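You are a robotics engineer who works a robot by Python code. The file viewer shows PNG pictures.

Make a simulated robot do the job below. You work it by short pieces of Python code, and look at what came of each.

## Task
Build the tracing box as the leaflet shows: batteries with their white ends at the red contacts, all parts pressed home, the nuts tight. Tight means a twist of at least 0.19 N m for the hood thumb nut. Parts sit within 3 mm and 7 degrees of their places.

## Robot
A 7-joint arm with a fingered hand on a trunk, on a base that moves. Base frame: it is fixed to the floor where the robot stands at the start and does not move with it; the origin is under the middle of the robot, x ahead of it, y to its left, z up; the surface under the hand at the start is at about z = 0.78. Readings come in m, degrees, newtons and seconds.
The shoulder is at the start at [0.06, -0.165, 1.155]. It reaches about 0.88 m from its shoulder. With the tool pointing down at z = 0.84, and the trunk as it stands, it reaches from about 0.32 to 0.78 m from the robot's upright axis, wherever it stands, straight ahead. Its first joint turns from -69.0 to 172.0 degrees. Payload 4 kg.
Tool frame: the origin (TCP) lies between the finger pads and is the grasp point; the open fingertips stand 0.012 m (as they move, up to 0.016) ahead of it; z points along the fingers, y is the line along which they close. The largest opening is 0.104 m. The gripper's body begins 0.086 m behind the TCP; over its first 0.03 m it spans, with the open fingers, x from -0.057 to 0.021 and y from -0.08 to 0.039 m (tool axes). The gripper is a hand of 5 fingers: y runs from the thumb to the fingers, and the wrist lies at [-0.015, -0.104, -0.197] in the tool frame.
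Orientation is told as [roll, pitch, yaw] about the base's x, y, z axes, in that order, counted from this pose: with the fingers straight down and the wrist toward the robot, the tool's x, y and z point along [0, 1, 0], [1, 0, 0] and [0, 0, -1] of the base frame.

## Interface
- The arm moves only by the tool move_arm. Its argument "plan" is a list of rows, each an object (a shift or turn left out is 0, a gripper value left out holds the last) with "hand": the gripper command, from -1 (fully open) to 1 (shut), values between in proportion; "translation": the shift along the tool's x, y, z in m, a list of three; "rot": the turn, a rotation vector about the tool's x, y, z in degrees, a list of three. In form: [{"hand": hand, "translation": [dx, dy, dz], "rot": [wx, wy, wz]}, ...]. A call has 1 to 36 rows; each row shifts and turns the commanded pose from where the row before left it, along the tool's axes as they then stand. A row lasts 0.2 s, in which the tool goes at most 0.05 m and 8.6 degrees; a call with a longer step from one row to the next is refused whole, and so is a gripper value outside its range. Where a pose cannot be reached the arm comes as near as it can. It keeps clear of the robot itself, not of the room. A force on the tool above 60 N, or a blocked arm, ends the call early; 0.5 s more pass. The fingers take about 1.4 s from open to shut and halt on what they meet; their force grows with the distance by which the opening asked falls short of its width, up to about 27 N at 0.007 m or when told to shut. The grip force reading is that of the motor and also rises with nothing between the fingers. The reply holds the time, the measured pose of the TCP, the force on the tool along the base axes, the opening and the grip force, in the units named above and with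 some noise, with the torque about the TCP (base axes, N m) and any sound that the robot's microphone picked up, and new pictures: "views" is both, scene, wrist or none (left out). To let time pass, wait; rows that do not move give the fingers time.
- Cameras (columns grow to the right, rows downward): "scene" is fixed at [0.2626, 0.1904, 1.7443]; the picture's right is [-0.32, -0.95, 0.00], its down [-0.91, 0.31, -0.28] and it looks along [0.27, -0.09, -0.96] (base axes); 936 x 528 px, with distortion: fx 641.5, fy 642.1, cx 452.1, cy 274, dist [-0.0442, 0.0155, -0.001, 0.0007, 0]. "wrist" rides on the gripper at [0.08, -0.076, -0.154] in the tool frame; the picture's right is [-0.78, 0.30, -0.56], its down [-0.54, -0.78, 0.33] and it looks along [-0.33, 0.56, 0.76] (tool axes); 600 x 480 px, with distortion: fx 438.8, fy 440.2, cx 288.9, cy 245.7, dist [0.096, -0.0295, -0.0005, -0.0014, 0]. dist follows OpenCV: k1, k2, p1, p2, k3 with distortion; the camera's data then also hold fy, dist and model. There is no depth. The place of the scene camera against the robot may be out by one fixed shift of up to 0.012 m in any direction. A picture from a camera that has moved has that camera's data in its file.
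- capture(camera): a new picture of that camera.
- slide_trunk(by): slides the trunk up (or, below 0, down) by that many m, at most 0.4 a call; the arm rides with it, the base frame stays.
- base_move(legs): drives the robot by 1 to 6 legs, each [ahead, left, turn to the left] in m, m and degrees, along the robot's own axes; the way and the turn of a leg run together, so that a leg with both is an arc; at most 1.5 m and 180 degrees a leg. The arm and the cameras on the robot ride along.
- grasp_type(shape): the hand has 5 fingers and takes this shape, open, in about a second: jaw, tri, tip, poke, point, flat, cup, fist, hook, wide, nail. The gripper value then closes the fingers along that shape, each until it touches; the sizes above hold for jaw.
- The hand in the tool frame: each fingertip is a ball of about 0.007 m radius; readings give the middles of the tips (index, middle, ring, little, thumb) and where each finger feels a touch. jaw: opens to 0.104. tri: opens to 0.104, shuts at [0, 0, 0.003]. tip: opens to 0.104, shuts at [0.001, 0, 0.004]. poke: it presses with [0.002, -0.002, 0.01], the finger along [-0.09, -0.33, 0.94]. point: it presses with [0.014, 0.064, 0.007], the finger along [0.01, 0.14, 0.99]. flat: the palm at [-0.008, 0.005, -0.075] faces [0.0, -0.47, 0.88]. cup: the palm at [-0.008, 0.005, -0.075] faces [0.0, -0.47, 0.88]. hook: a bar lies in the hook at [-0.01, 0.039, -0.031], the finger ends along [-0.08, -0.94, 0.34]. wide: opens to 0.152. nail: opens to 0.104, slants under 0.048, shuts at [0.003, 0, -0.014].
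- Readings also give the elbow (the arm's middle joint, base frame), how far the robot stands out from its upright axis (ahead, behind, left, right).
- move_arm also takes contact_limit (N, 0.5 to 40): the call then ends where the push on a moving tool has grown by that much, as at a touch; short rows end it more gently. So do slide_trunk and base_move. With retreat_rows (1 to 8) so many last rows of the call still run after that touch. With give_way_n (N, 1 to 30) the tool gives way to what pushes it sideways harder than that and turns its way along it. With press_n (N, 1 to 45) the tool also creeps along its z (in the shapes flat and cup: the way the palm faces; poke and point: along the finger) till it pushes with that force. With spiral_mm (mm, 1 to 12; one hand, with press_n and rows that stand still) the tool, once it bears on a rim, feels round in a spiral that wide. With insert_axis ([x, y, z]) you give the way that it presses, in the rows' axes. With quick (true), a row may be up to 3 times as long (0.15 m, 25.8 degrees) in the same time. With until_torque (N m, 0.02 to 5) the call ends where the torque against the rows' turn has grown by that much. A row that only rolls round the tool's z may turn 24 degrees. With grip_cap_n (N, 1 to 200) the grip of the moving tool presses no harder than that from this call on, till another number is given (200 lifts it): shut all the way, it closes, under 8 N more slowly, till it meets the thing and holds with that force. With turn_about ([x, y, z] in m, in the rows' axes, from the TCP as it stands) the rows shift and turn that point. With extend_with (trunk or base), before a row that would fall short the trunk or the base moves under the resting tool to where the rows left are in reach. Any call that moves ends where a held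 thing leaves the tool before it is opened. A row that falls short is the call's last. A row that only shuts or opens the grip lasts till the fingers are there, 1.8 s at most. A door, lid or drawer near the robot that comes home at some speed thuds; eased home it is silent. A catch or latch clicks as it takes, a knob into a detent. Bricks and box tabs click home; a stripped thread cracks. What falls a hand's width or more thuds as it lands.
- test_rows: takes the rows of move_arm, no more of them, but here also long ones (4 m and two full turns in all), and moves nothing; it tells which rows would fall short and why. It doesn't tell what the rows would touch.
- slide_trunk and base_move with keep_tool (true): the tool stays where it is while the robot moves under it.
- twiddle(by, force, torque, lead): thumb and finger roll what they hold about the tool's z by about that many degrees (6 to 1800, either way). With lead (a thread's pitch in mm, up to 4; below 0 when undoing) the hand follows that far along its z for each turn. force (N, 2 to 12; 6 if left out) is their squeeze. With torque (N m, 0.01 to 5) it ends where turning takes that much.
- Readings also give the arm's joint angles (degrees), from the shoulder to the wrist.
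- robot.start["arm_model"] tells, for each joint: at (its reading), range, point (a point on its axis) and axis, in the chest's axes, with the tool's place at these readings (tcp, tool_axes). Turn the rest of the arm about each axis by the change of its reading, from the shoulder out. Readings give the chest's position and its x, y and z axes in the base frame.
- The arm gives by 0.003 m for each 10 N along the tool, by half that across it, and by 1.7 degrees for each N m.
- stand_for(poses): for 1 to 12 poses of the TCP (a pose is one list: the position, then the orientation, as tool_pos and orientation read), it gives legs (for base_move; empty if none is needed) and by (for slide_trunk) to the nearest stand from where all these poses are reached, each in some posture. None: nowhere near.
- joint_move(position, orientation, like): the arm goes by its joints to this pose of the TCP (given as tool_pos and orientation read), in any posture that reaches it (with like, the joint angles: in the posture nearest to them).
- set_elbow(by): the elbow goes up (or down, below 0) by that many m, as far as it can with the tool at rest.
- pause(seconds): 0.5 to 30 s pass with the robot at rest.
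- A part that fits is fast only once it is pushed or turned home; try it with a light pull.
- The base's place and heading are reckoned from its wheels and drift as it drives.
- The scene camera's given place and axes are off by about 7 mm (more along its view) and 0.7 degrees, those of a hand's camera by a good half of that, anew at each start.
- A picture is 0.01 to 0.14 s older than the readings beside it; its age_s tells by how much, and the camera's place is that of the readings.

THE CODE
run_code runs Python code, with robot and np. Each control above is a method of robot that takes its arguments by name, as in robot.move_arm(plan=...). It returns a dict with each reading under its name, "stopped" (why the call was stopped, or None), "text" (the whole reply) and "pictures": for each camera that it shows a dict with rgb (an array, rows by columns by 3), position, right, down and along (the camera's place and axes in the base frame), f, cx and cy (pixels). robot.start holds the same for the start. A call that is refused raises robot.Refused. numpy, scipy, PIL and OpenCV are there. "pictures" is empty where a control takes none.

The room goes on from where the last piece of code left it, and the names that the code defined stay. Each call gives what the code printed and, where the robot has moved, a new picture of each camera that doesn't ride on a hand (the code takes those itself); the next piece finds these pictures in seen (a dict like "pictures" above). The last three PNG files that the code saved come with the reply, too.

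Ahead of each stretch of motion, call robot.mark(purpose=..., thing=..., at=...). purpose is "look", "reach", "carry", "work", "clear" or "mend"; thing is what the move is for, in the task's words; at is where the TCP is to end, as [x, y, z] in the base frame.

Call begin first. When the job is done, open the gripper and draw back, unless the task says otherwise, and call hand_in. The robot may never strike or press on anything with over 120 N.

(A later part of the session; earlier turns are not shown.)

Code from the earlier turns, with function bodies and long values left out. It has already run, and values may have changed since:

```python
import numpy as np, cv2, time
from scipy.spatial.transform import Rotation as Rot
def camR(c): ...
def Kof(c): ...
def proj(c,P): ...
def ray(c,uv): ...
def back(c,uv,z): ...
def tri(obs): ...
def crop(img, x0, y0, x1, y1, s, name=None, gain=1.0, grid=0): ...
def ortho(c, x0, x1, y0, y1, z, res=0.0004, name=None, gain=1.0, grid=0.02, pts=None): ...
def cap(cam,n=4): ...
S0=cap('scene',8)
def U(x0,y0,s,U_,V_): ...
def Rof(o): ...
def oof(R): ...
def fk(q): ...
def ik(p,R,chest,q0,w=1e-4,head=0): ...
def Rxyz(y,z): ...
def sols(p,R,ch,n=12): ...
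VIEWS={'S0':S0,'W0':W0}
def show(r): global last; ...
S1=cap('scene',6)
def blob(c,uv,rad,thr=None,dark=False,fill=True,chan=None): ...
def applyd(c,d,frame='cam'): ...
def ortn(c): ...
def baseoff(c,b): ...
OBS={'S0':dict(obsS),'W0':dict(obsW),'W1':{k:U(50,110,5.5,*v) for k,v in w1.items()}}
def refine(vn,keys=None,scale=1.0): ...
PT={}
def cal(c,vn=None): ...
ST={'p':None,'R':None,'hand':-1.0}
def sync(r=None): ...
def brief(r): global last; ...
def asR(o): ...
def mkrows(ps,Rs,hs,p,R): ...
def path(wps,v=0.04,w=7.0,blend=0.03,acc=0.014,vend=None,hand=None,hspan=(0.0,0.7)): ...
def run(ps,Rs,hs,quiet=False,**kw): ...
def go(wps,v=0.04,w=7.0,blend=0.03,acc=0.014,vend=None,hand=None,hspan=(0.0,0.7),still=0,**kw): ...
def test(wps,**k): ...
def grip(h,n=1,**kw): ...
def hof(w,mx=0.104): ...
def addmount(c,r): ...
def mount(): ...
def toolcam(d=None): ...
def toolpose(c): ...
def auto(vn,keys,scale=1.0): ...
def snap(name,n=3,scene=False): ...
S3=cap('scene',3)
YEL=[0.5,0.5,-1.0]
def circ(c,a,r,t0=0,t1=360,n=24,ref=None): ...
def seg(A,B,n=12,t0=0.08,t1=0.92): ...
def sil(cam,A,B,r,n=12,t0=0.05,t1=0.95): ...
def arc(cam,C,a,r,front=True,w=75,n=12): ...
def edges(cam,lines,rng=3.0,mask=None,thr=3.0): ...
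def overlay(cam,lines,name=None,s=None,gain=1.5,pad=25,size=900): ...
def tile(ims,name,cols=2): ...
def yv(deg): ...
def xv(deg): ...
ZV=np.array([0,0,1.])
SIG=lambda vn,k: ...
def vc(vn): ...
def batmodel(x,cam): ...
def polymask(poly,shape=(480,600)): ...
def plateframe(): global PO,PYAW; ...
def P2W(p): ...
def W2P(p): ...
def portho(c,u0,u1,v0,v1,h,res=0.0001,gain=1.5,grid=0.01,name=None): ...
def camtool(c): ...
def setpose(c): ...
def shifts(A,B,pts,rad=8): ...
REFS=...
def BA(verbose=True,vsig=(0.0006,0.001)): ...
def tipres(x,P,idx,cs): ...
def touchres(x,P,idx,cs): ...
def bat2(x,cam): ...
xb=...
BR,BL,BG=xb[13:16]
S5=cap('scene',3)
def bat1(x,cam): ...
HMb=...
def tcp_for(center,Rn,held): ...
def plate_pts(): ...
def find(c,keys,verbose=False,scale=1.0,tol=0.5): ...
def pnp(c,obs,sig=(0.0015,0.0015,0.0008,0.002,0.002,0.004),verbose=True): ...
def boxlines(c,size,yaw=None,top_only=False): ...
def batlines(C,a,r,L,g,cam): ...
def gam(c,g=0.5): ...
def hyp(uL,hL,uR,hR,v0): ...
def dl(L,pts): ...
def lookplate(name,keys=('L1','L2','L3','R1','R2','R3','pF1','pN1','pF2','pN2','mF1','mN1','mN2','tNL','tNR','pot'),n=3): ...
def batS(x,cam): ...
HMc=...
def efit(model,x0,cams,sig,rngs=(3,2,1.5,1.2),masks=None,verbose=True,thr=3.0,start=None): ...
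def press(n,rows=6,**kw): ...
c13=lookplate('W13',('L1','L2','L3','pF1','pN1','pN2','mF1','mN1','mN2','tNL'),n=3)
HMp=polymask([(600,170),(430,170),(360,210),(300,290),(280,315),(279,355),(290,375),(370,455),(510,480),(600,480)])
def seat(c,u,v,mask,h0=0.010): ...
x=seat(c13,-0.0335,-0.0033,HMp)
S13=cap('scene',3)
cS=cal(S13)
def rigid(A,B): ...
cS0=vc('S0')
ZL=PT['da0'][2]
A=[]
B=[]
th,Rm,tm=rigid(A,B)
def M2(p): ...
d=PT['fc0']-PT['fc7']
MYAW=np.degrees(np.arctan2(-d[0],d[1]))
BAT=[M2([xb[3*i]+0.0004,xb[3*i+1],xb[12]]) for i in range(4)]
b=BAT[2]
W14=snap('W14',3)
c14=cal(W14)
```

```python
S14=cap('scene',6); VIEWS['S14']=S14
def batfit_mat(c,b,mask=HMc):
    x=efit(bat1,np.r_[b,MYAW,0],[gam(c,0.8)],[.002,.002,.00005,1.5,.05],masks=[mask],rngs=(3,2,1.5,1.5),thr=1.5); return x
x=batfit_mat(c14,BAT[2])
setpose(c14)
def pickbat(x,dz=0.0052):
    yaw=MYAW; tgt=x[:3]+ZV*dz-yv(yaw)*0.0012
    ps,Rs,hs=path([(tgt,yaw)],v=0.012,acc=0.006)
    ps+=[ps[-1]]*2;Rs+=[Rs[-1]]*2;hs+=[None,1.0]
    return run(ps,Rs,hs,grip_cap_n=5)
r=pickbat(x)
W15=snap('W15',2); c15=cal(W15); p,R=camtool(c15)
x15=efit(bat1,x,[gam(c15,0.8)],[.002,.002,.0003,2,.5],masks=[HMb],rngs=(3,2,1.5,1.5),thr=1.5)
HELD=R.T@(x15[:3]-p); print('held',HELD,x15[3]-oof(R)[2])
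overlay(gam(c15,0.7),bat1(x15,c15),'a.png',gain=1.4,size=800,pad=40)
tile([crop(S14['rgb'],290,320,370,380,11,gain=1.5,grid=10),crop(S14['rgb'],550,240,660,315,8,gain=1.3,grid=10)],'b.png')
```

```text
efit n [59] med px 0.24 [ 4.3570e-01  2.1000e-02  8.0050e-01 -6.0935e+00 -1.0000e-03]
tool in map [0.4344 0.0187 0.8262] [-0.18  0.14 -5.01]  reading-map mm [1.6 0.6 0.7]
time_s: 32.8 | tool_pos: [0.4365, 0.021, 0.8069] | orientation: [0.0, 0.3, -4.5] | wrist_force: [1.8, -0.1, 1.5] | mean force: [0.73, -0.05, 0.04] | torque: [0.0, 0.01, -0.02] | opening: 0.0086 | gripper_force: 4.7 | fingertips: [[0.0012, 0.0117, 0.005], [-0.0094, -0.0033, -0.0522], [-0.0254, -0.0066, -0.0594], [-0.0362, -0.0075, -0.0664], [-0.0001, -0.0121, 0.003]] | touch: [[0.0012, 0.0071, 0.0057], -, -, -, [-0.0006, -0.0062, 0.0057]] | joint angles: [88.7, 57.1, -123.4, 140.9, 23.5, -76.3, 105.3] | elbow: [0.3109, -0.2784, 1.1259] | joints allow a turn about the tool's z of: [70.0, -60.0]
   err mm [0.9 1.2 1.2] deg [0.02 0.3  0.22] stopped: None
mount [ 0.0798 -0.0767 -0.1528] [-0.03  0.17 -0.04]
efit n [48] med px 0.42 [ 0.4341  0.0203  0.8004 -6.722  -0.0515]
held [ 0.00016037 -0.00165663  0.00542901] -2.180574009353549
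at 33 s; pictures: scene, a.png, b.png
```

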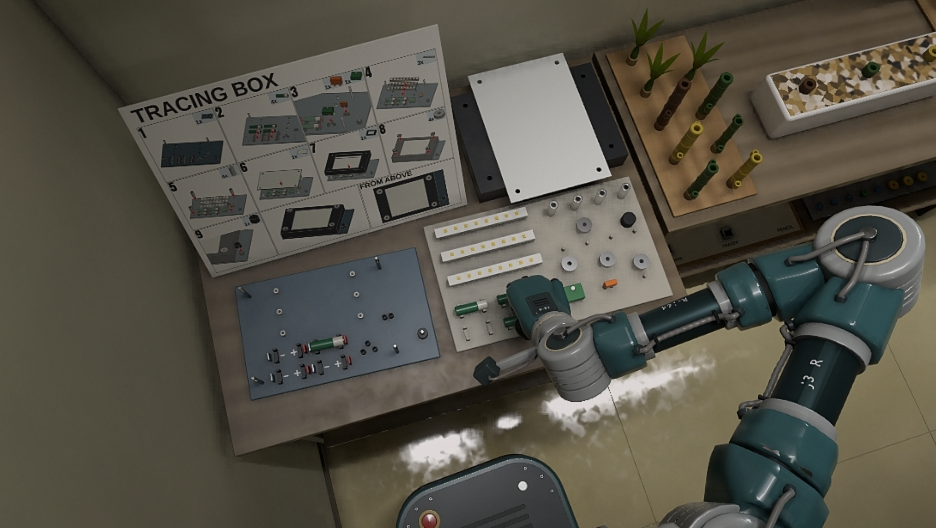

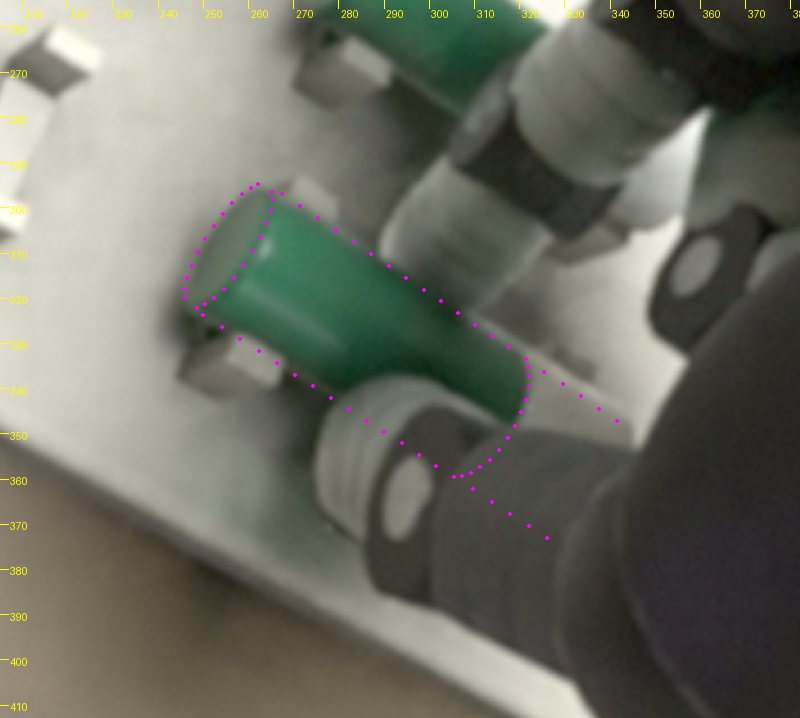

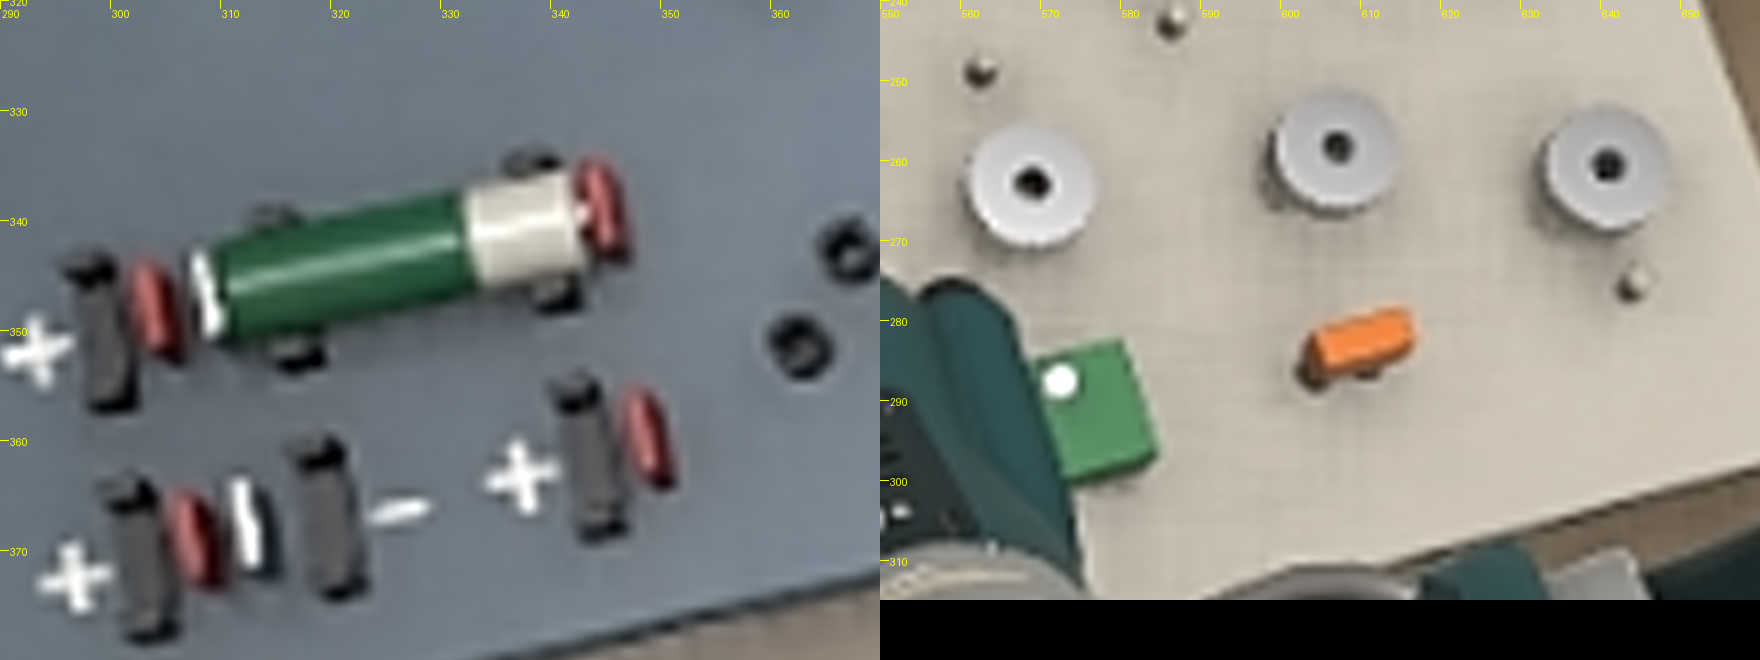

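```python
cS=cal(S14)
def batS1(x,cam): return batlines(P2W([x[0],x[1],0.0103]),yv(PYAW),BR,BL,BG,cam)[:3]+[batlines(P2W([x[0],x[1],0.0103]),yv(PYAW),BR,BL,BG,cam)[4]]
xs=efit(batS1,[-0.0335,-0.003],[cS],[.002,.002],rngs=(2,2,1.5))
robot.mark(purpose='carry',thing='battery into the far left holder',at=list(P2W([-0.0335,0.058,0.016])))
setpose(c15); HELD=np.array([-0.0003,-0.0010,0.0063])
def carrybat(u,v):
    slot=P2W([u,v,0.0])
    r=go([(ST['p']+[0,0,0.068],None),([slot[0],slot[1],0.875],PYAW),([slot[0],slot[1],0.826],PYAW)],blend=0.035,still=1)
carrybat(-0.0335,0.0585)
c16=lookplate('W16',('L1','L2','L3','pF1','pN1','mF1','mN1','tNL'))
p,R=camtool(c16)
def batT(x,cam):
    p,R=camtool(cam); a=R@Rot.from_euler('zy',[-x[3],x[4]],degrees=True).apply([1,0,0])
    return batlines(p+R@x[:3],a,BR,BL,BG,cam)
x16=efit(batT,np.r_[HELD,0,0],[gam(c16,0.6)],[.002,.002,.0002,3,3],masks=[HMb],rngs=(4,3,2,1.5),thr=1.0)
print(W2P(p+R@x16[:3]))
overlay(gam(c16,0.6),batT(x16,c16),'a.png',gain=1.5,size=1400,pad=90)
```

```text
efit n [47] med px 0.37 [-0.0344 -0.0034]
tool in map [0.4357 0.0201 0.8059] [-0.17  0.24 -4.54]  reading-map mm [0.8 0.9 1. ]
time_s: 33.9 | tool_pos: [0.4366, 0.02, 0.836] | orientation: [0.0, 0.4, -4.5] | wrist_force: [-0.2, 0.4, 0.0] | torque: [-0.01, -0.03, 0.01] | opening: 0.0066 | gripper_force: 5.0 | fingertips: [[0.0017, 0.0051, 0.003], [-0.0086, -0.0034, -0.0569], [-0.0255, -0.0043, -0.0644], [-0.037, -0.0072, -0.0692], [-0.0001, -0.0067, 0.002]] | joint angles: [87.7, 58.2, -120.2, 141.6, 25.2, -77.3, 103.2] | elbow: [0.3051, -0.2811, 1.1421] | joints allow a turn about the tool's z of: [70.0, -60.0] | stopped in row 3: the held thing left the tool; the commanded pose is now the measured one
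   err mm [ -68.3 -347.6   10. ] deg [0.04 0.4  1.83] stopped: stopped in row 3: the held thing left the tool; the commanded pose is now the measured one
mount [ 0.0818 -0.0768 -0.153 ] [ 0.1   0.12 -0.03]
Traceback (most recent call last):
  File "code45", line 11, in <module>
    c16=lookplate('W16',('L1','L2','L3','pF1','pN1','mF1','mN1','tNL'))
  File "code35", line 8, in lookplate
    c=cal(snap(name,n)); c=pnp(c,find(c,keys)); p,R=camtool(c); print('tool in plate mm',(W2P(p)*1000).round(1),oof(R).round(2)); return c
                           ~~~^^^^^^^^^^^^^^^^
ValueError: cannot reshape array of size 0 into shape (2,)
at 34 s; pictures: scene
```

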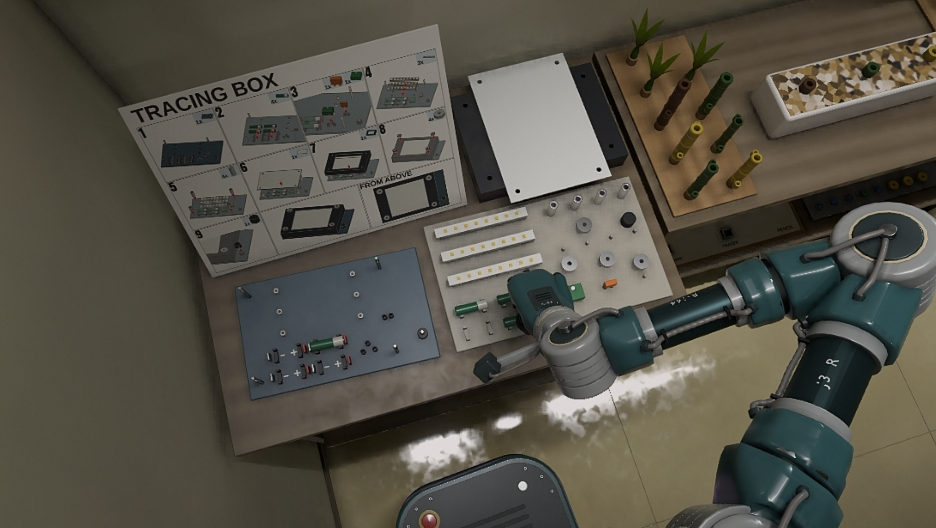

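```python
c16=cal(W16)
x=batfit_mat(c16,BAT[2],mask=HMp)
overlay(gam(c16,0.7),bat1(x,c16),'a.png',gain=1.4,size=900,pad=50)
S16=cap('scene',2); print(shifts(S14,S16,REFS))
```

```text
Traceback (most recent call last):
  File "code46", line 2, in <module>
    c16=cal(W16)
            ^^^
NameError: name 'W16' is not defined
at 34 s; pictures: none, as the robot has not moved
```

```python
c16=cal(VIEWS['W16'])
x=batfit_mat(c16,BAT[2],mask=HMp)
overlay(gam(c16,0.7),bat1(x,c16),'a.png',gain=1.4,size=900,pad=50)
S16=cap('scene',2); print(shifts(S14,S16,REFS))
```

```text
efit n [57] med px 0.42 [ 4.3470e-01  2.1100e-02  8.0050e-01 -5.4836e+00 -1.1000e-03]
{'matFL': (0.01, -0.02, 1.0), 'da0': (0.02, 0.02, 1.0), 'da7': (-0.0, 0.02, 1.0), 'dc0': (-0.03, 0.03, 1.0), 'sp1': (0.03, 0.04, 0.99), 'sp4': (0.01, 0.03, 1.0), 'knob': (0.0, 0.03, 1.0), 'nut': (-0.0, 0.03, 1.0), 'green': (-0.12, 0.08, 0.98), 'L1': (-0.0, 0.02, 1.0), 'pot': (-0.01, -0.02, 1.0), 'diff': (-0.01, 0.0, 1.0), 'hood': (-0.0, -0.01, 1.0), 'leaf': (-0.0, 0.0, 1.0)}
at 34 s; pictures: a.png
```

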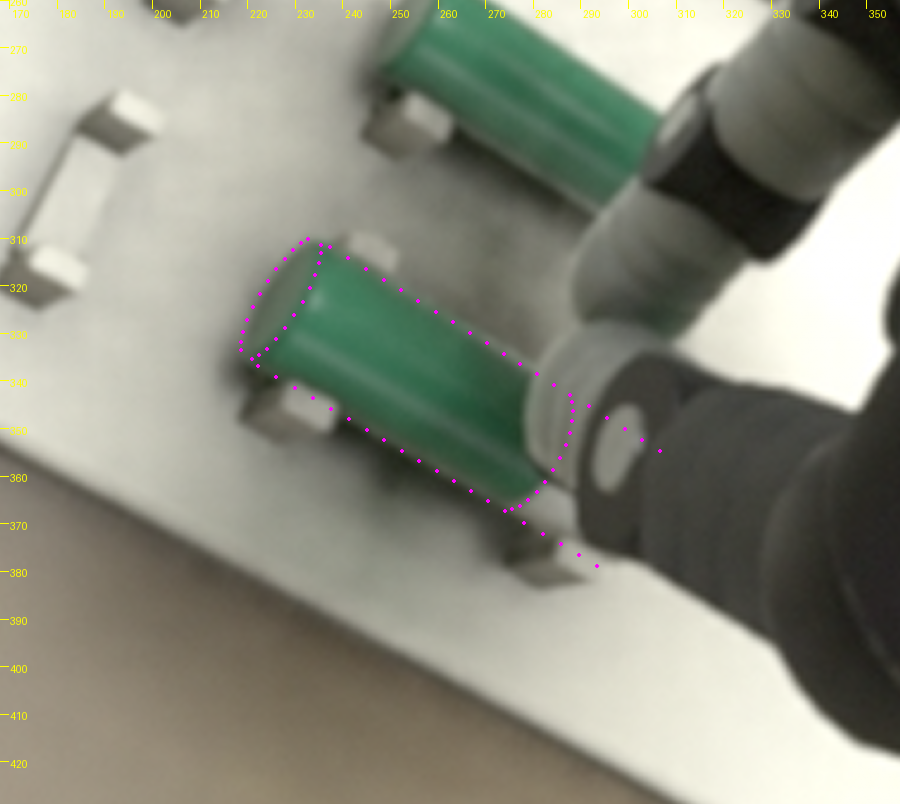

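```python
robot.mark(purpose='mend',thing='battery (grip anew at its middle)',at=list(x[:3]+ZV*0.003))
setpose(c16)
def pickbat(x,dz=0.0028,opening=None):
    yaw=MYAW; tgt=x[:3]+ZV*dz-yv(yaw)*0.001
    ps,Rs,hs=path([(tgt,yaw)],v=0.012,acc=0.006)
    if opening is not None: ps=[ST['p']]+ps;Rs=[ST['R']]+Rs;hs=[hof(opening)]+hs
    ps+=[ps[-1]]*2;Rs+=[Rs[-1]]*2;hs+=[None,1.0]
    return run(ps,Rs,hs,grip_cap_n=5.5)
r=pickbat(x,opening=0.025)
W17=snap('W17',2); c17=cal(W17); p,R=camtool(c17)
x17=efit(bat1,x,[gam(c17,0.8)],[.002,.002,.0003,2,.5],masks=[HMb],rngs=(3,2,1.5,1.5),thr=1.5)
HELD=R.T@(x17[:3]-p); print('held',HELD,x17[3]-oof(R)[2])
overlay(gam(c17,0.7),bat1(x17,c17),'a.png',gain=1.4,size=800,pad=40)
```

```text
tool in map [0.4363 0.0213 0.8352] [-0.08  0.27 -4.46]  reading-map mm [ 0.3 -1.3  0.8]
time_s: 37.7 | tool_pos: [0.4341, 0.0187, 0.804] | orientation: [0.0, 0.3, -4.5] | wrist_force: [1.4, 0.2, 0.8] | mean force: [0.61, -0.03, 0.14] | torque: [-0.01, -0.03, -0.01] | opening: 0.0102 | gripper_force: 5.5 | fingertips: [[-0.0001, 0.0147, 0.0035], [-0.008, -0.0041, -0.0506], [-0.0255, -0.0073, -0.059], [-0.0363, -0.0076, -0.0658], [0.0001, -0.0096, 0.003]] | touch: [[-0.0001, 0.0099, 0.0044], -, -, -, [-0.0001, -0.0047, 0.0037]] | joint angles: [82.4, 57.7, -121.8, 138.8, 18.7, -75.7, 105.0] | elbow: [0.3059, -0.2796, 1.1242] | joints allow a turn about the tool's z of: [80.0, -60.0]
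   err mm [-0.5 -1.4  0.7] deg [0.02 0.3  0.22] stopped: None
mount [ 0.0797 -0.0755 -0.1539] [-0.02  0.13 -0.01]
efit n [48] med px 0.37 [ 0.4363  0.0203  0.8007 -6.0586 -0.356 ]
held [0.00283492 0.00151899 0.00334329] -1.5138436021210504
at 38 s; pictures: scene, a.png
```

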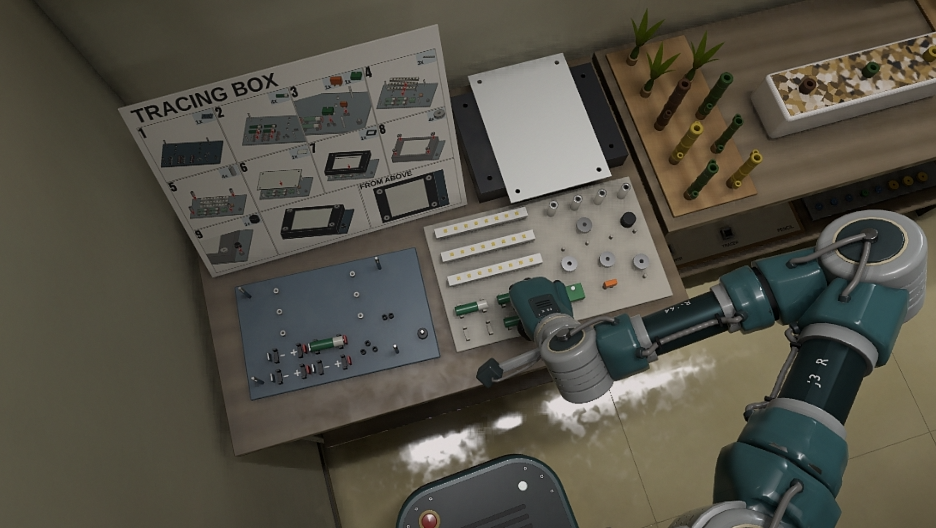

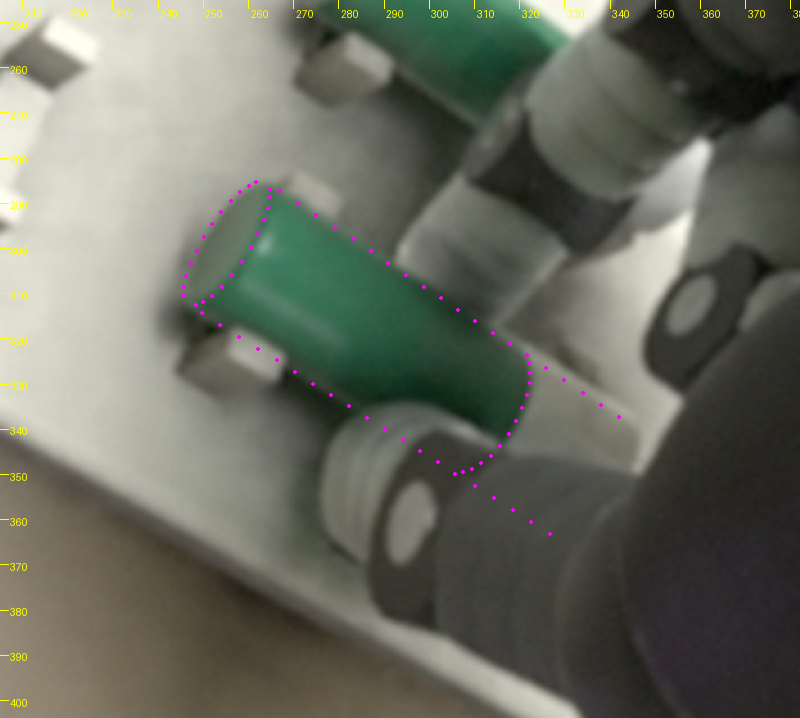

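```python
robot.mark(purpose='carry',thing='battery into the far left holder',at=list(P2W([-0.0335,0.058,0.016])))
setpose(c17)
def carrybat(u,v):
    slot=P2W([u-HELD[1]*0.5,v-HELD[0],0.0])
    return go([(ST['p']+[0,0,0.068],None),([slot[0],slot[1],0.875],PYAW),([slot[0],slot[1],0.825],PYAW)],blend=0.035,acc=0.011,still=1)
r=carrybat(-0.0335,0.0585)
def batT(x,cam):
    p,R=camtool(cam); a=R@Rot.from_euler('zy',[-x[3],x[4]],degrees=True).apply([1,0,0])
    return batlines(p+R@x[:3],a,BR,BL,BG,cam)
if not r['stopped']:
    c18=lookplate('W18',('L1','L2','L3','pF1','pN1','mF1','mN1','tNL'))
    p,R=camtool(c18)
    x18=efit(batT,np.r_[HELD,0,0],[gam(c18,0.6)],[.002,.002,.0002,3,3],masks=[HMb],rngs=(4,3,2,1.5),thr=1.0)
    print(W2P(p+R@x18[:3]))
    overlay(gam(c18,0.6),batT(x18,c18),'a.png',gain=1.5,size=1400,pad=90)
```

```text
tool in map [0.4345 0.0176 0.804 ] [-0.12  0.25 -4.54]  reading-map mm [-0.4  1.1 -0. ]
time_s: 38.9 | tool_pos: [0.4364, 0.0308, 0.8592] | orientation: [0.0, 0.1, -4.9] | wrist_force: [-0.4, 0.4, -0.5] | torque: [0.03, 0.0, -0.03] | opening: 0.0095 | gripper_force: 6.1 | fingertips: [[-0.0001, 0.0147, 0.0035], [-0.0083, -0.002, -0.0576], [-0.0256, -0.006, -0.0633], [-0.0355, -0.0062, -0.0701], [-0.0007, -0.0112, 0.003]] | touch: [[-0.0002, 0.0091, 0.004], -, -, -, [0.0006, -0.0055, 0.0029]] | joint angles: [88.5, 57.5, -115.7, 143.5, 30.0, -80.8, 102.4] | elbow: [0.3097, -0.2786, 1.1472] | out of reach, approached as far as the arm can: row 3 (row 3: joint 4 at its end (1 is at the shoulder); short by 0.012 m and 0.0 degrees) | joints allow a turn about the tool's z of: [70.0, -60.0]
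   err mm [ -67.4 -334.1   34.2] deg [0.01 0.1  1.43] stopped: None
mount [ 0.0801 -0.076  -0.155 ] [-0.07 -0.01  0.02]
Traceback (most recent call last):
  File "code49", line 12, in <module>
    c18=lookplate('W18',('L1','L2','L3','pF1','pN1','mF1','mN1','tNL'))
  File "code35", line 8, in lookplate
    c=cal(snap(name,n)); c=pnp(c,find(c,keys)); p,R=camtool(c); print('tool in plate mm',(W2P(p)*1000).round(1),oof(R).round(2)); return c
                           ~~~^^^^^^^^^^^^^^^^
ValueError: cannot reshape array of size 0 into shape (2,)
at 39 s; pictures: scene
```

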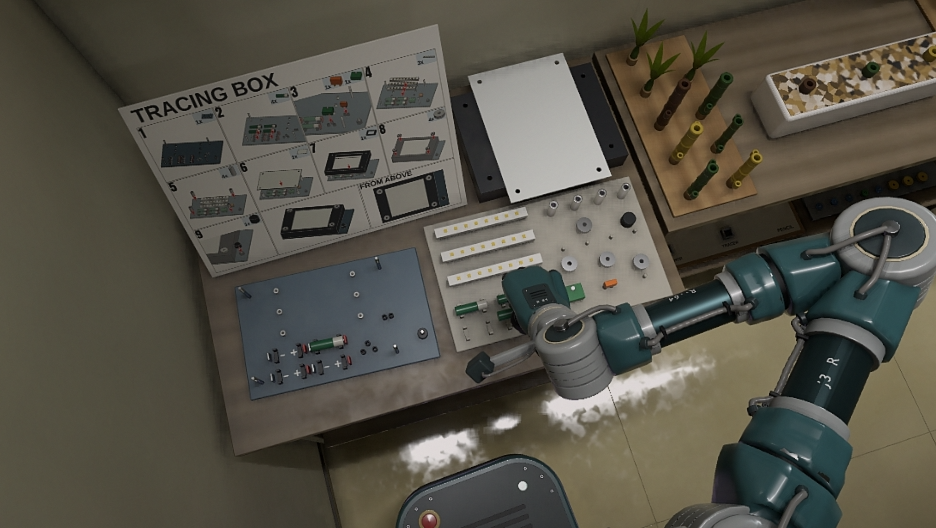

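```python
lib8=r'''
def run(ps,Rs,hs,**kw):
    r=None
    for i in range(0,len(ps),36):
        rows=mkrows(ps[i:i+36],Rs[i:i+36],hs[i:i+36],ST['p'],ST['R'])
        r=robot.move_arm(plan=rows,**kw); brief(r)
        for h in hs[i:i+36]:
            if h is not None: ST['hand']=h
        tgt=ps[i:i+36][-1]; TR=Rs[i:i+36][-1]
        e=np.array(r['tool_pos'])-tgt
        print('   err mm',(e*1000).round(1),'deg',np.degrees(Rot.from_matrix(Rof(r['orientation'])@TR.T).as_rotvec()).round(2))
        r['short']='out of reach' in r['text']; r['bad']=bool(r['stopped']) or r['short']
        if r['bad'] or any(k in kw for k in('press_n','give_way_n')): sync(r); break
        ST['p']=np.array(tgt);ST['R']=TR
    return r
def go(wps,v=0.04,w=7.0,blend=0.03,acc=0.012,vend=None,hand=None,hspan=(0.0,0.7),still=0,check=True,**kw):
    ps,Rs,hs=path(wps,v,w,blend,acc,vend,hand,hspan)
    if check:
        st=max(1,int(np.ceil(len(ps)/36))); ii=list(range(len(ps)-1,-1,-st))[::-1]
        t=robot.test_rows(plan=mkrows([ps[i] for i in ii],[Rs[i] for i in ii],[None]*len(ii),ST['p'],ST['R']))['text']
        if not t.startswith('every row is in reach'): raise RuntimeError(t)
    for i in range(still): ps.append(ps[-1]);Rs.append(Rs[-1]);hs.append(hs[-1])
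    return run(ps,Rs,hs,**kw)
'''
open('lib8.py','w').write(lib8); exec(lib8)
setpose(cal(VIEWS['W18']))
slot=P2W([-0.0335-0.001,0.0585-HELD[0],0.0])
r=go([([0.47,0.12,0.873],None),([slot[0],slot[1],0.875],PYAW),([slot[0],slot[1],0.825],PYAW)],blend=0.035,still=1)
if not r['bad']:
    c18=lookplate('W18',('L1','L2','L3','pF1','pN1','mF1','mN1','tNL'))
    p,R=camtool(c18)
    x18=efit(batT,np.r_[HELD,0,0],[gam(c18,0.6)],[.002,.002,.0002,3,3],masks=[HMb],rngs=(4,3,2,1.5),thr=1.0)
    print(W2P(p+R@x18[:3]))
    overlay(gam(c18,0.6),batT(x18,c18),'a.png',gain=1.5,size=1400,pad=90)
```

```text
tool in map [0.4361 0.0305 0.86  ] [-0.01  0.16 -4.95]  reading-map mm [ 0.3  0.3 -0.8]
time_s: 41.8 | tool_pos: [0.5045, 0.3654, 0.8215] | orientation: [-0.1, -0.1, -6.2] | wrist_force: [0.3, 0.5, -0.5] | torque: [-0.02, 0.03, 0.02] | opening: 0.0095 | gripper_force: 5.7 | fingertips: [[-0.0001, 0.0147, 0.0035], [-0.0083, -0.002, -0.0576], [-0.0253, -0.0045, -0.065], [-0.0355, -0.0062, -0.0701], [-0.0007, -0.0112, 0.003]] | touch: [[0.0005, 0.0094, 0.004], -, -, -, [-0.0003, -0.0053, 0.0035]] | joint angles: [73.7, -4.6, -98.5, 93.2, 37.7, -94.8, 106.5] | elbow: [0.4307, 0.042, 1.0582] | joints allow a turn about the tool's z of: [60.0, -190.0]
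   err mm [ 0.9  0.5 -3.5] deg [-0.11 -0.09  0.13]
mount [ 0.0796 -0.0761 -0.1529] [-0.03 -0.21 -0.12]
pnp shift mm [ 0.8  0.1 -0. ] deg [ 0.01 -0.05 -0.03] {'L1': 0.1, 'L2': 0.2, 'L3': 2.6, 'pF1': 6.4, 'pN1': 0.2, 'mF1': 0.2, 'mN1': 0.1, 'tNL': 0.1}
tool in plate mm [-33.3  56.1  30.8] [ 0.    0.03 -6.1 ]
efit n [52] med px 0.43 [ 2.8000e-03  1.1000e-03  3.3000e-03 -1.7907e+00  3.7720e-01]
[-0.03221337  0.05892276  0.02751483]
at 42 s; pictures: scene, a.png
```

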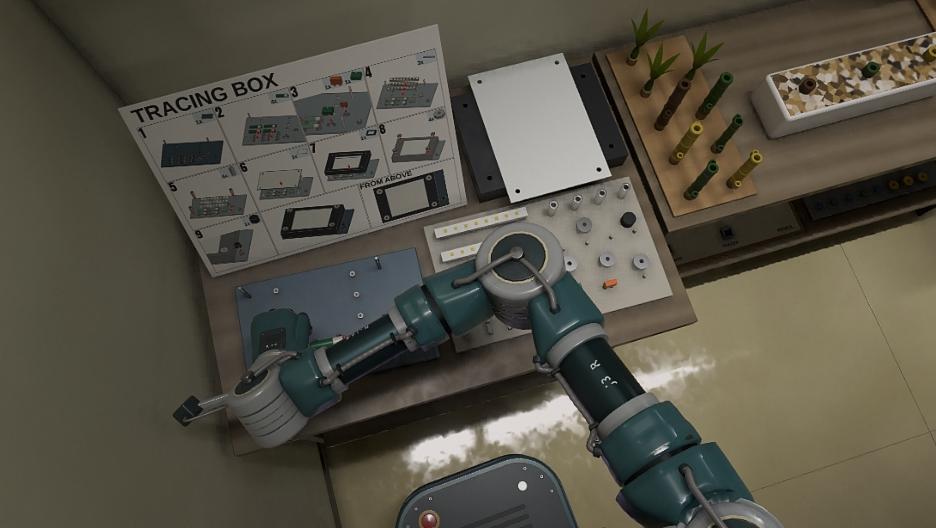

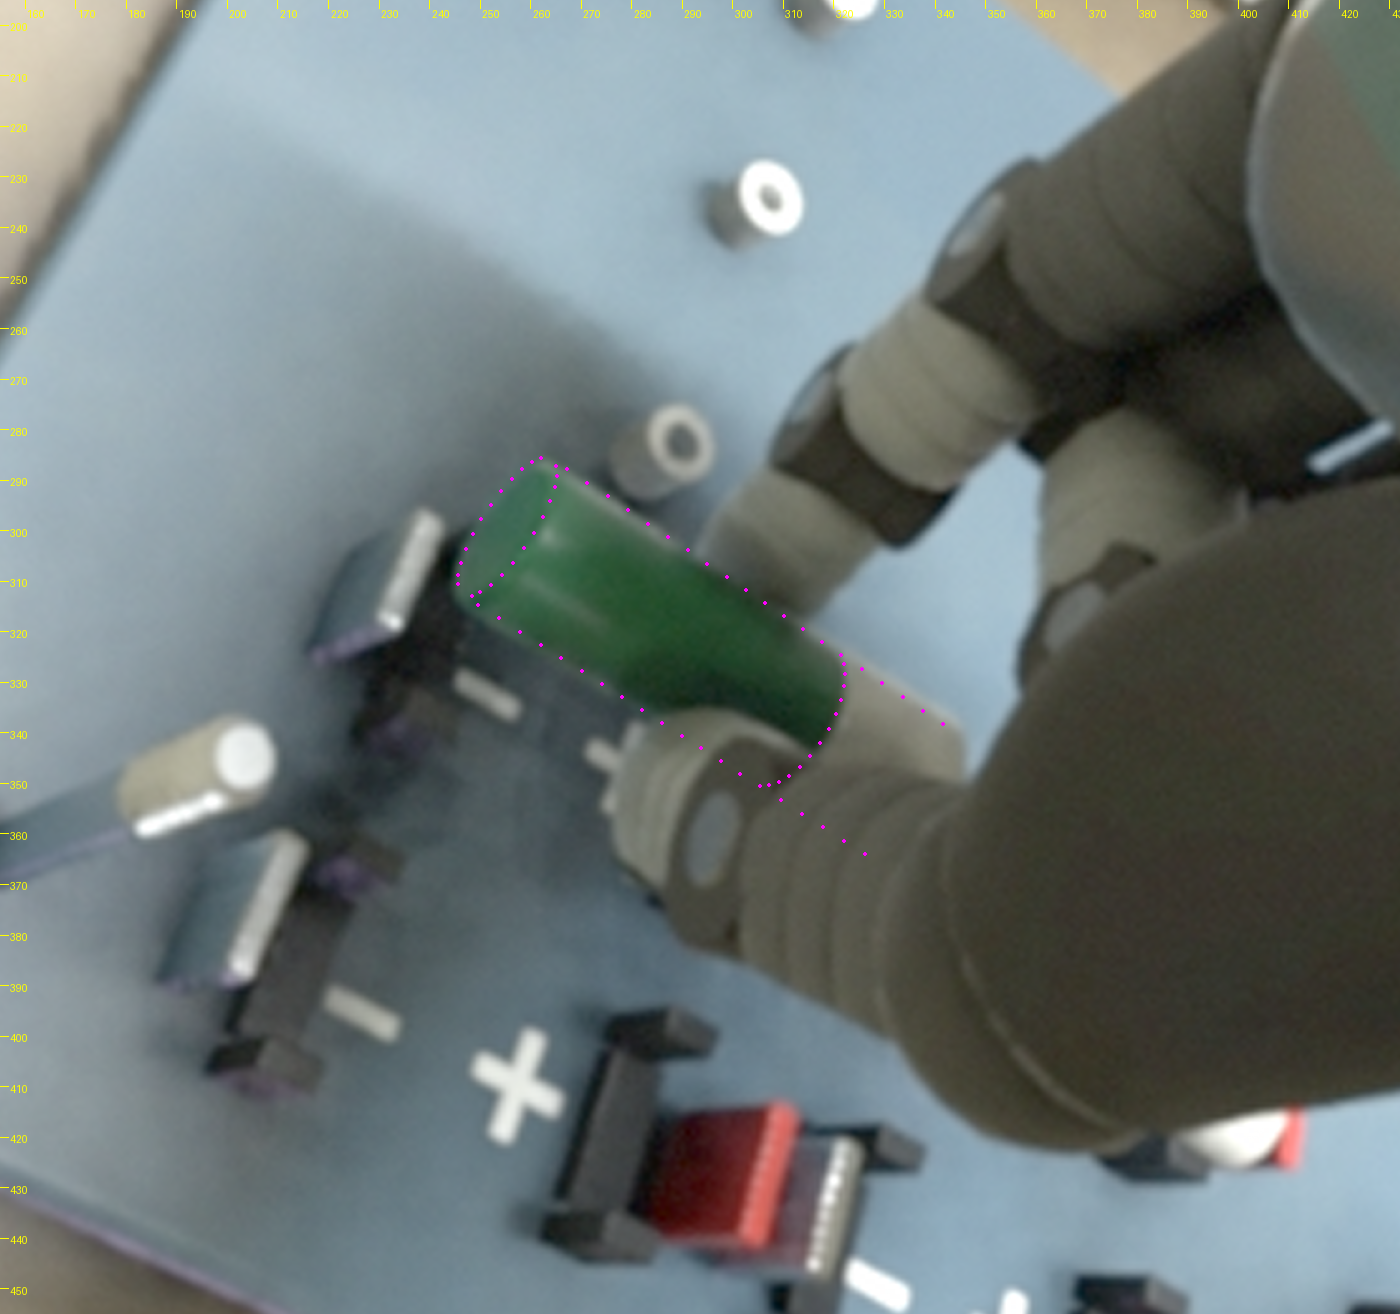

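```python
setpose(c18)
def insertbat(x,u,v,c):
    p,R=camtool(c); held=x[:3]+np.array([-0.0003,0.0003,0.0006])
    Rn=Rot.from_euler('z',PYAW-(oof(R)[2]+x[3]+1.2),degrees=True).as_matrix()@R
    hs=[0.026,0.0245,0.022,0.0195,0.017,0.015,0.013,0.0115,0.010,0.009,0.009]
    ps=[tcp_for(P2W([u,v,h]),Rn,held) for h in hs]
    return run(ps,[Rn]*len(ps),[None]*len(ps),contact_limit=7)
r=insertbat(x18,-0.0337,0.0592,c18)
c19=lookplate('W19',('L1','L2','pN1','mN1','tNL'))
x=seat(c19,-0.0335,0.059,HMb,0.012)
overlay(gam(c19,0.6),batS(x,c19),'a.png',gain=1.6,size=1100,pad=40)
```

```text
tool in map [0.5048 0.3652 0.8199] [ 0.    0.03 -6.1 ]  reading-map mm [-0.3  0.2  1.6]
time_s: 44.3 | tool_pos: [0.5028, 0.3665, 0.8045] | orientation: [0.0, -0.1, -6.1] | wrist_force: [-0.4, -0.4, 1.7] | torque: [0.02, 0.03, 0.0] | opening: 0.0091 | gripper_force: 5.5 | fingertips: [[-0.0001, 0.0126, 0.0042], [-0.0083, -0.002, -0.0576], [-0.0253, -0.0045, -0.065], [-0.0355, -0.0062, -0.0701], [-0.0007, -0.0112, 0.003]] | touch: [[0.0001, 0.0098, 0.0031], -, -, -, [-0.0005, -0.0046, 0.0027]] | joint angles: [67.5, -4.3, -95.0, 92.0, 31.3, -96.5, 102.6] | elbow: [0.4203, 0.0439, 1.0264] | joints allow a turn about the tool's z of: [60.0, -190.0]
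   err mm [-0.3  0.5  2.5] deg [-0.02 -0.13 -0.36]
mount [ 0.0802 -0.0762 -0.1556] [-0.06 -0.16  0.03]
pnp shift mm [ 1.3 -0.6 -0.7] deg [ 0.16 -0.01  0.24] {'L1': 0.0, 'L2': 0.2, 'mN1': 1.2, 'tNL': 0.4}
tool in plate mm [-34.7  57.   15.9] [ 0.28  0.02 -5.86]
v 59.8 h 13.0 tilt 3.3 r 7.28 | left clip 14.0 right clip 12.0
at 44 s; pictures: scene, a.png
```

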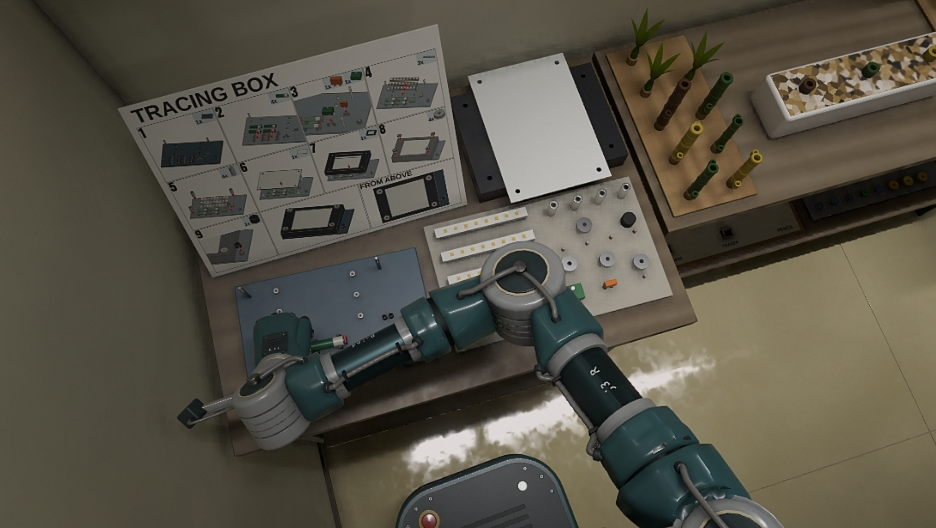

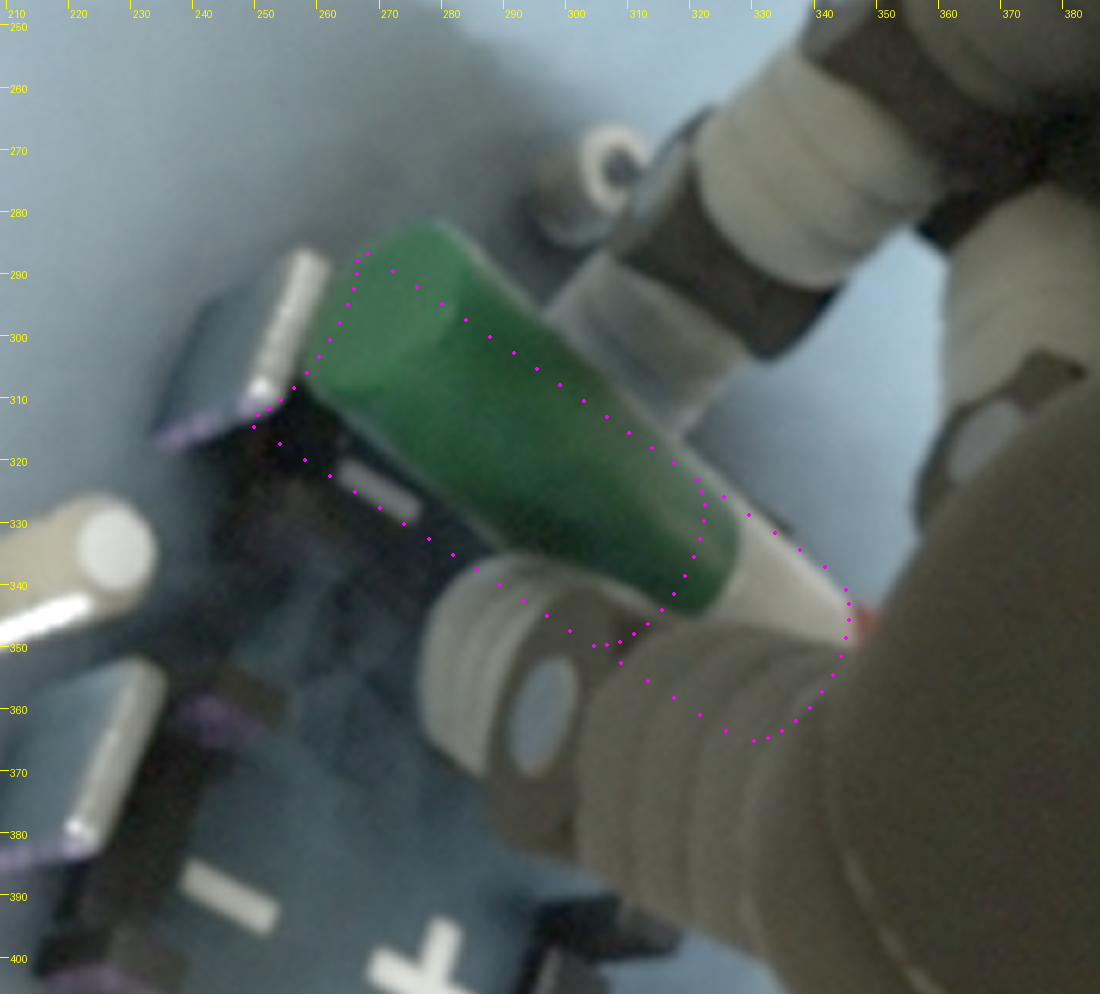

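```python
robot.mark(purpose='mend',thing='battery (green end rests on the contact)',at=list(P2W([-0.0345,0.0555,0.015])))
p0=ST['p'].copy(); d=-yv(PYAW)*0.0017
r=run([p0+d*0.6+ZV*0.0008,p0+d+ZV*0.0008,p0+d,p0+d],[ST['R']]*4,[None]*4)
c20=lookplate('W20',('L1','L2','pN1','mN1','tNL'))
overlay(gam(c20,0.6),bat1(np.r_[P2W([-0.0335,0.0588,0.0105]),PYAW,0],c20),'a.png',gain=1.6,size=1100,pad=40)
```

```text
time_s: 45.1 | tool_pos: [0.5015, 0.3656, 0.8034] | orientation: [0.0, -0.1, -6.1] | wrist_force: [0.3, 1.8, -0.3] | torque: [0.04, -0.03, -0.03] | opening: 0.0091 | gripper_force: 5.6 | fingertips: [[-0.0001, 0.0126, 0.0042], [-0.0083, -0.002, -0.0576], [-0.0253, -0.0045, -0.065], [-0.0355, -0.0062, -0.0701], [0.0007, -0.0102, 0.0034]] | touch: [[0.0002, 0.0089, 0.0026], -, -, -, [0.0, -0.0055, 0.0014]] | joint angles: [67.4, -4.2, -95.1, 92.3, 31.1, -96.6, 102.8] | elbow: [0.4183, 0.0459, 1.0231] | joints allow a turn about the tool's z of: [60.0, -190.0]
   err mm [-1.4  1.3  1.4] deg [-0.02 -0.13 -0.36]
mount [ 0.0795 -0.0752 -0.1544] [ 0.02 -0.14 -0.02]
pnp shift mm [0.9 0.6 0.9] deg [ 0.03 -0.06  0.02] {'L1': 0.1, 'L2': 0.1, 'mN1': 0.2, 'tNL': 0.1}
tool in plate mm [-35.2  56.6  15.3] [ 0.14 -0.09 -6.  ]
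at 45 s; pictures: scene, a.png
```

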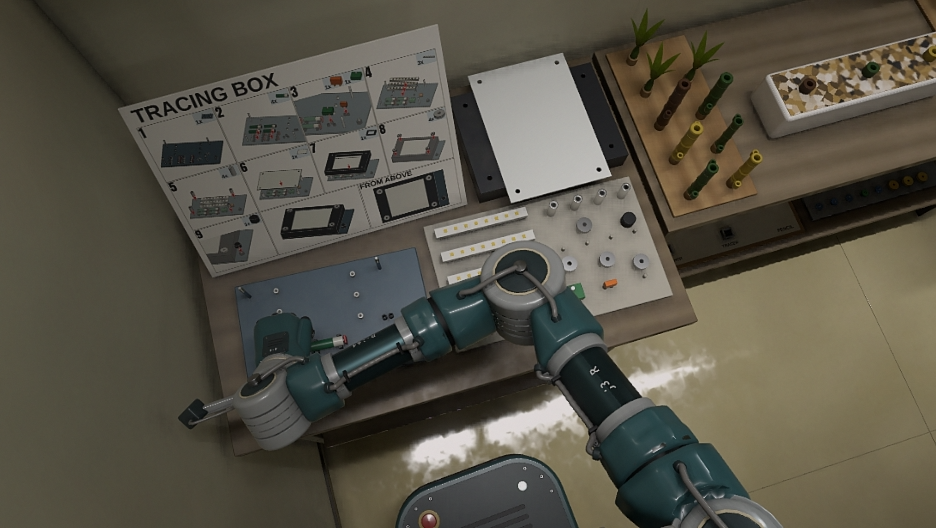

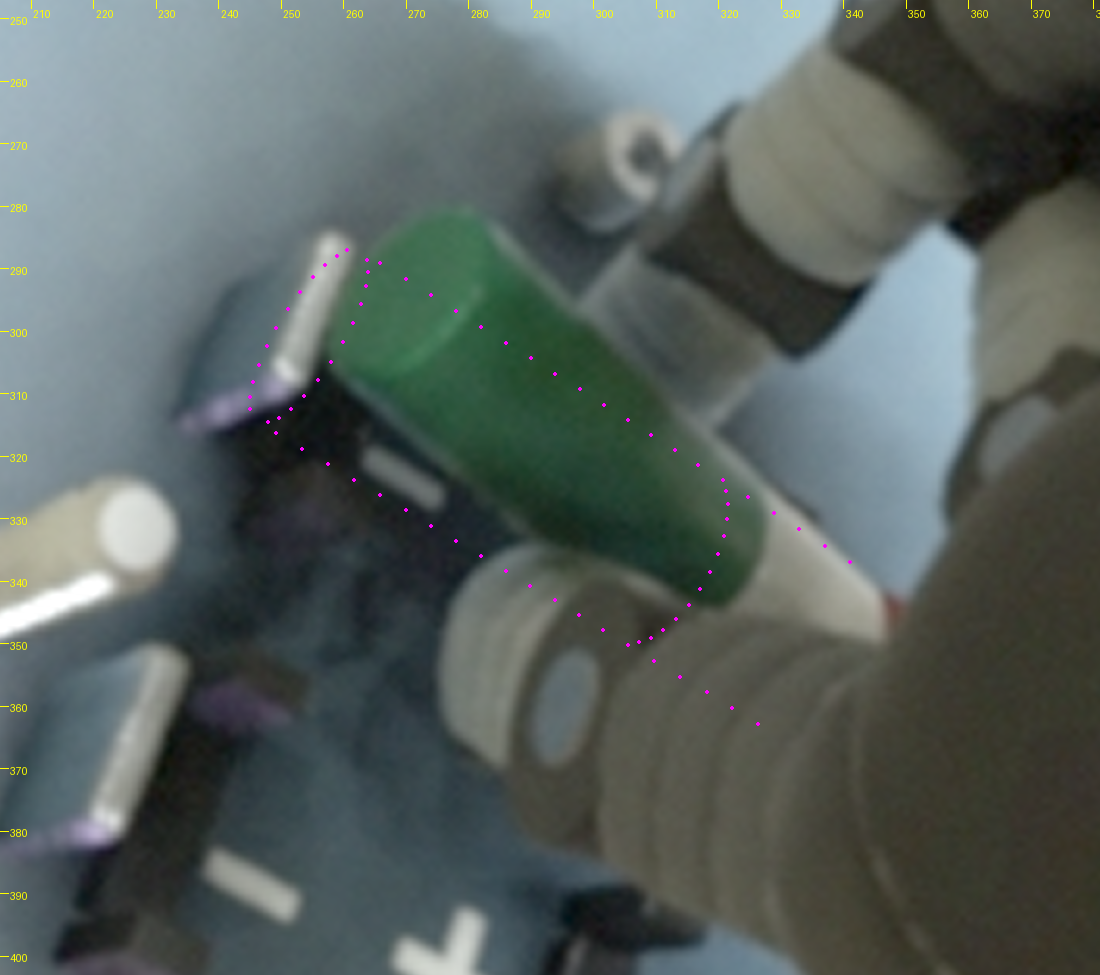

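```python
robot.mark(purpose='work',thing='press the battery home',at=list(P2W([-0.0335,0.064,0.026])))
setpose(c20); p0=ST['p'].copy()
t=P2W([-0.0328,0.064,0.0385])
Rp=Rof([0,0,PYAW])
r=run([p0,p0+ZV*0.008,p0+ZV*0.018,t+ZV*0.002,t,t],[ST['R']]+[Rp]*5,[hof(0.022),None,None,hof(0.012),1.0,1.0],grip_cap_n=6)
c21=lookplate('W21',('L1','L2','pN1','mN1','tNL'))
x=efit(batS,[-0.0335,0.058,0.014,0,10,0.0073,0.0485],[gam(c21,0.6)],[.0001,.001,.003,.1,8,.0003,.0003],masks=[HMp],rngs=(5,3,2,1.5),thr=1.0)
overlay(gam(c21,0.6),batS(x,c21),'a.png',gain=1.6,size=1100,pad=40)
```

```text
tool in map [0.503  0.3658 0.8043] [ 0.14 -0.09 -6.  ]  reading-map mm [-1.5 -0.2 -0.9]
time_s: 47.7 | tool_pos: [0.5055, 0.3711, 0.8278] | orientation: [-0.4, 0.2, -6.0] | wrist_force: [0.4, 0.2, -0.5] | torque: [0.0, 0.03, -0.02] | opening: 0.0 | gripper_force: 2.5 | fingertips: [[0.0023, 0.0048, 0.0036], [-0.0094, -0.0035, -0.0471], [-0.0246, -0.0077, -0.0561], [-0.0379, -0.008, -0.0615], [-0.0001, -0.0081, 0.0038]] | joint angles: [69.1, -5.2, -92.6, 92.1, 33.1, -98.9, 100.9] | elbow: [0.4235, 0.0491, 1.0326] | joints allow a turn about the tool's z of: [60.0, -190.0]
   err mm [-0.7 -1.9  0.2] deg [-0.38  0.24  0.33]
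mount [ 0.0791 -0.0755 -0.1555] [-0.08  0.04  0.04]
pnp shift mm [ 0.7  1.2 -0.7] deg [ 0.02 -0.03 -0.02] {'L1': 0.0, 'L2': 0.1, 'pN1': 0.1, 'mN1': 0.2, 'tNL': 0.1}
tool in plate mm [-32.5  62.   39.4] [-0.41  0.2  -6.11]
efit n [26] med px 0.28 [-3.35000e-02  5.79000e-02  1.52000e-02 -2.20000e-03  1.65193e+01
  7.00000e-03  4.85000e-02]
at 48 s; pictures: scene, a.png
```

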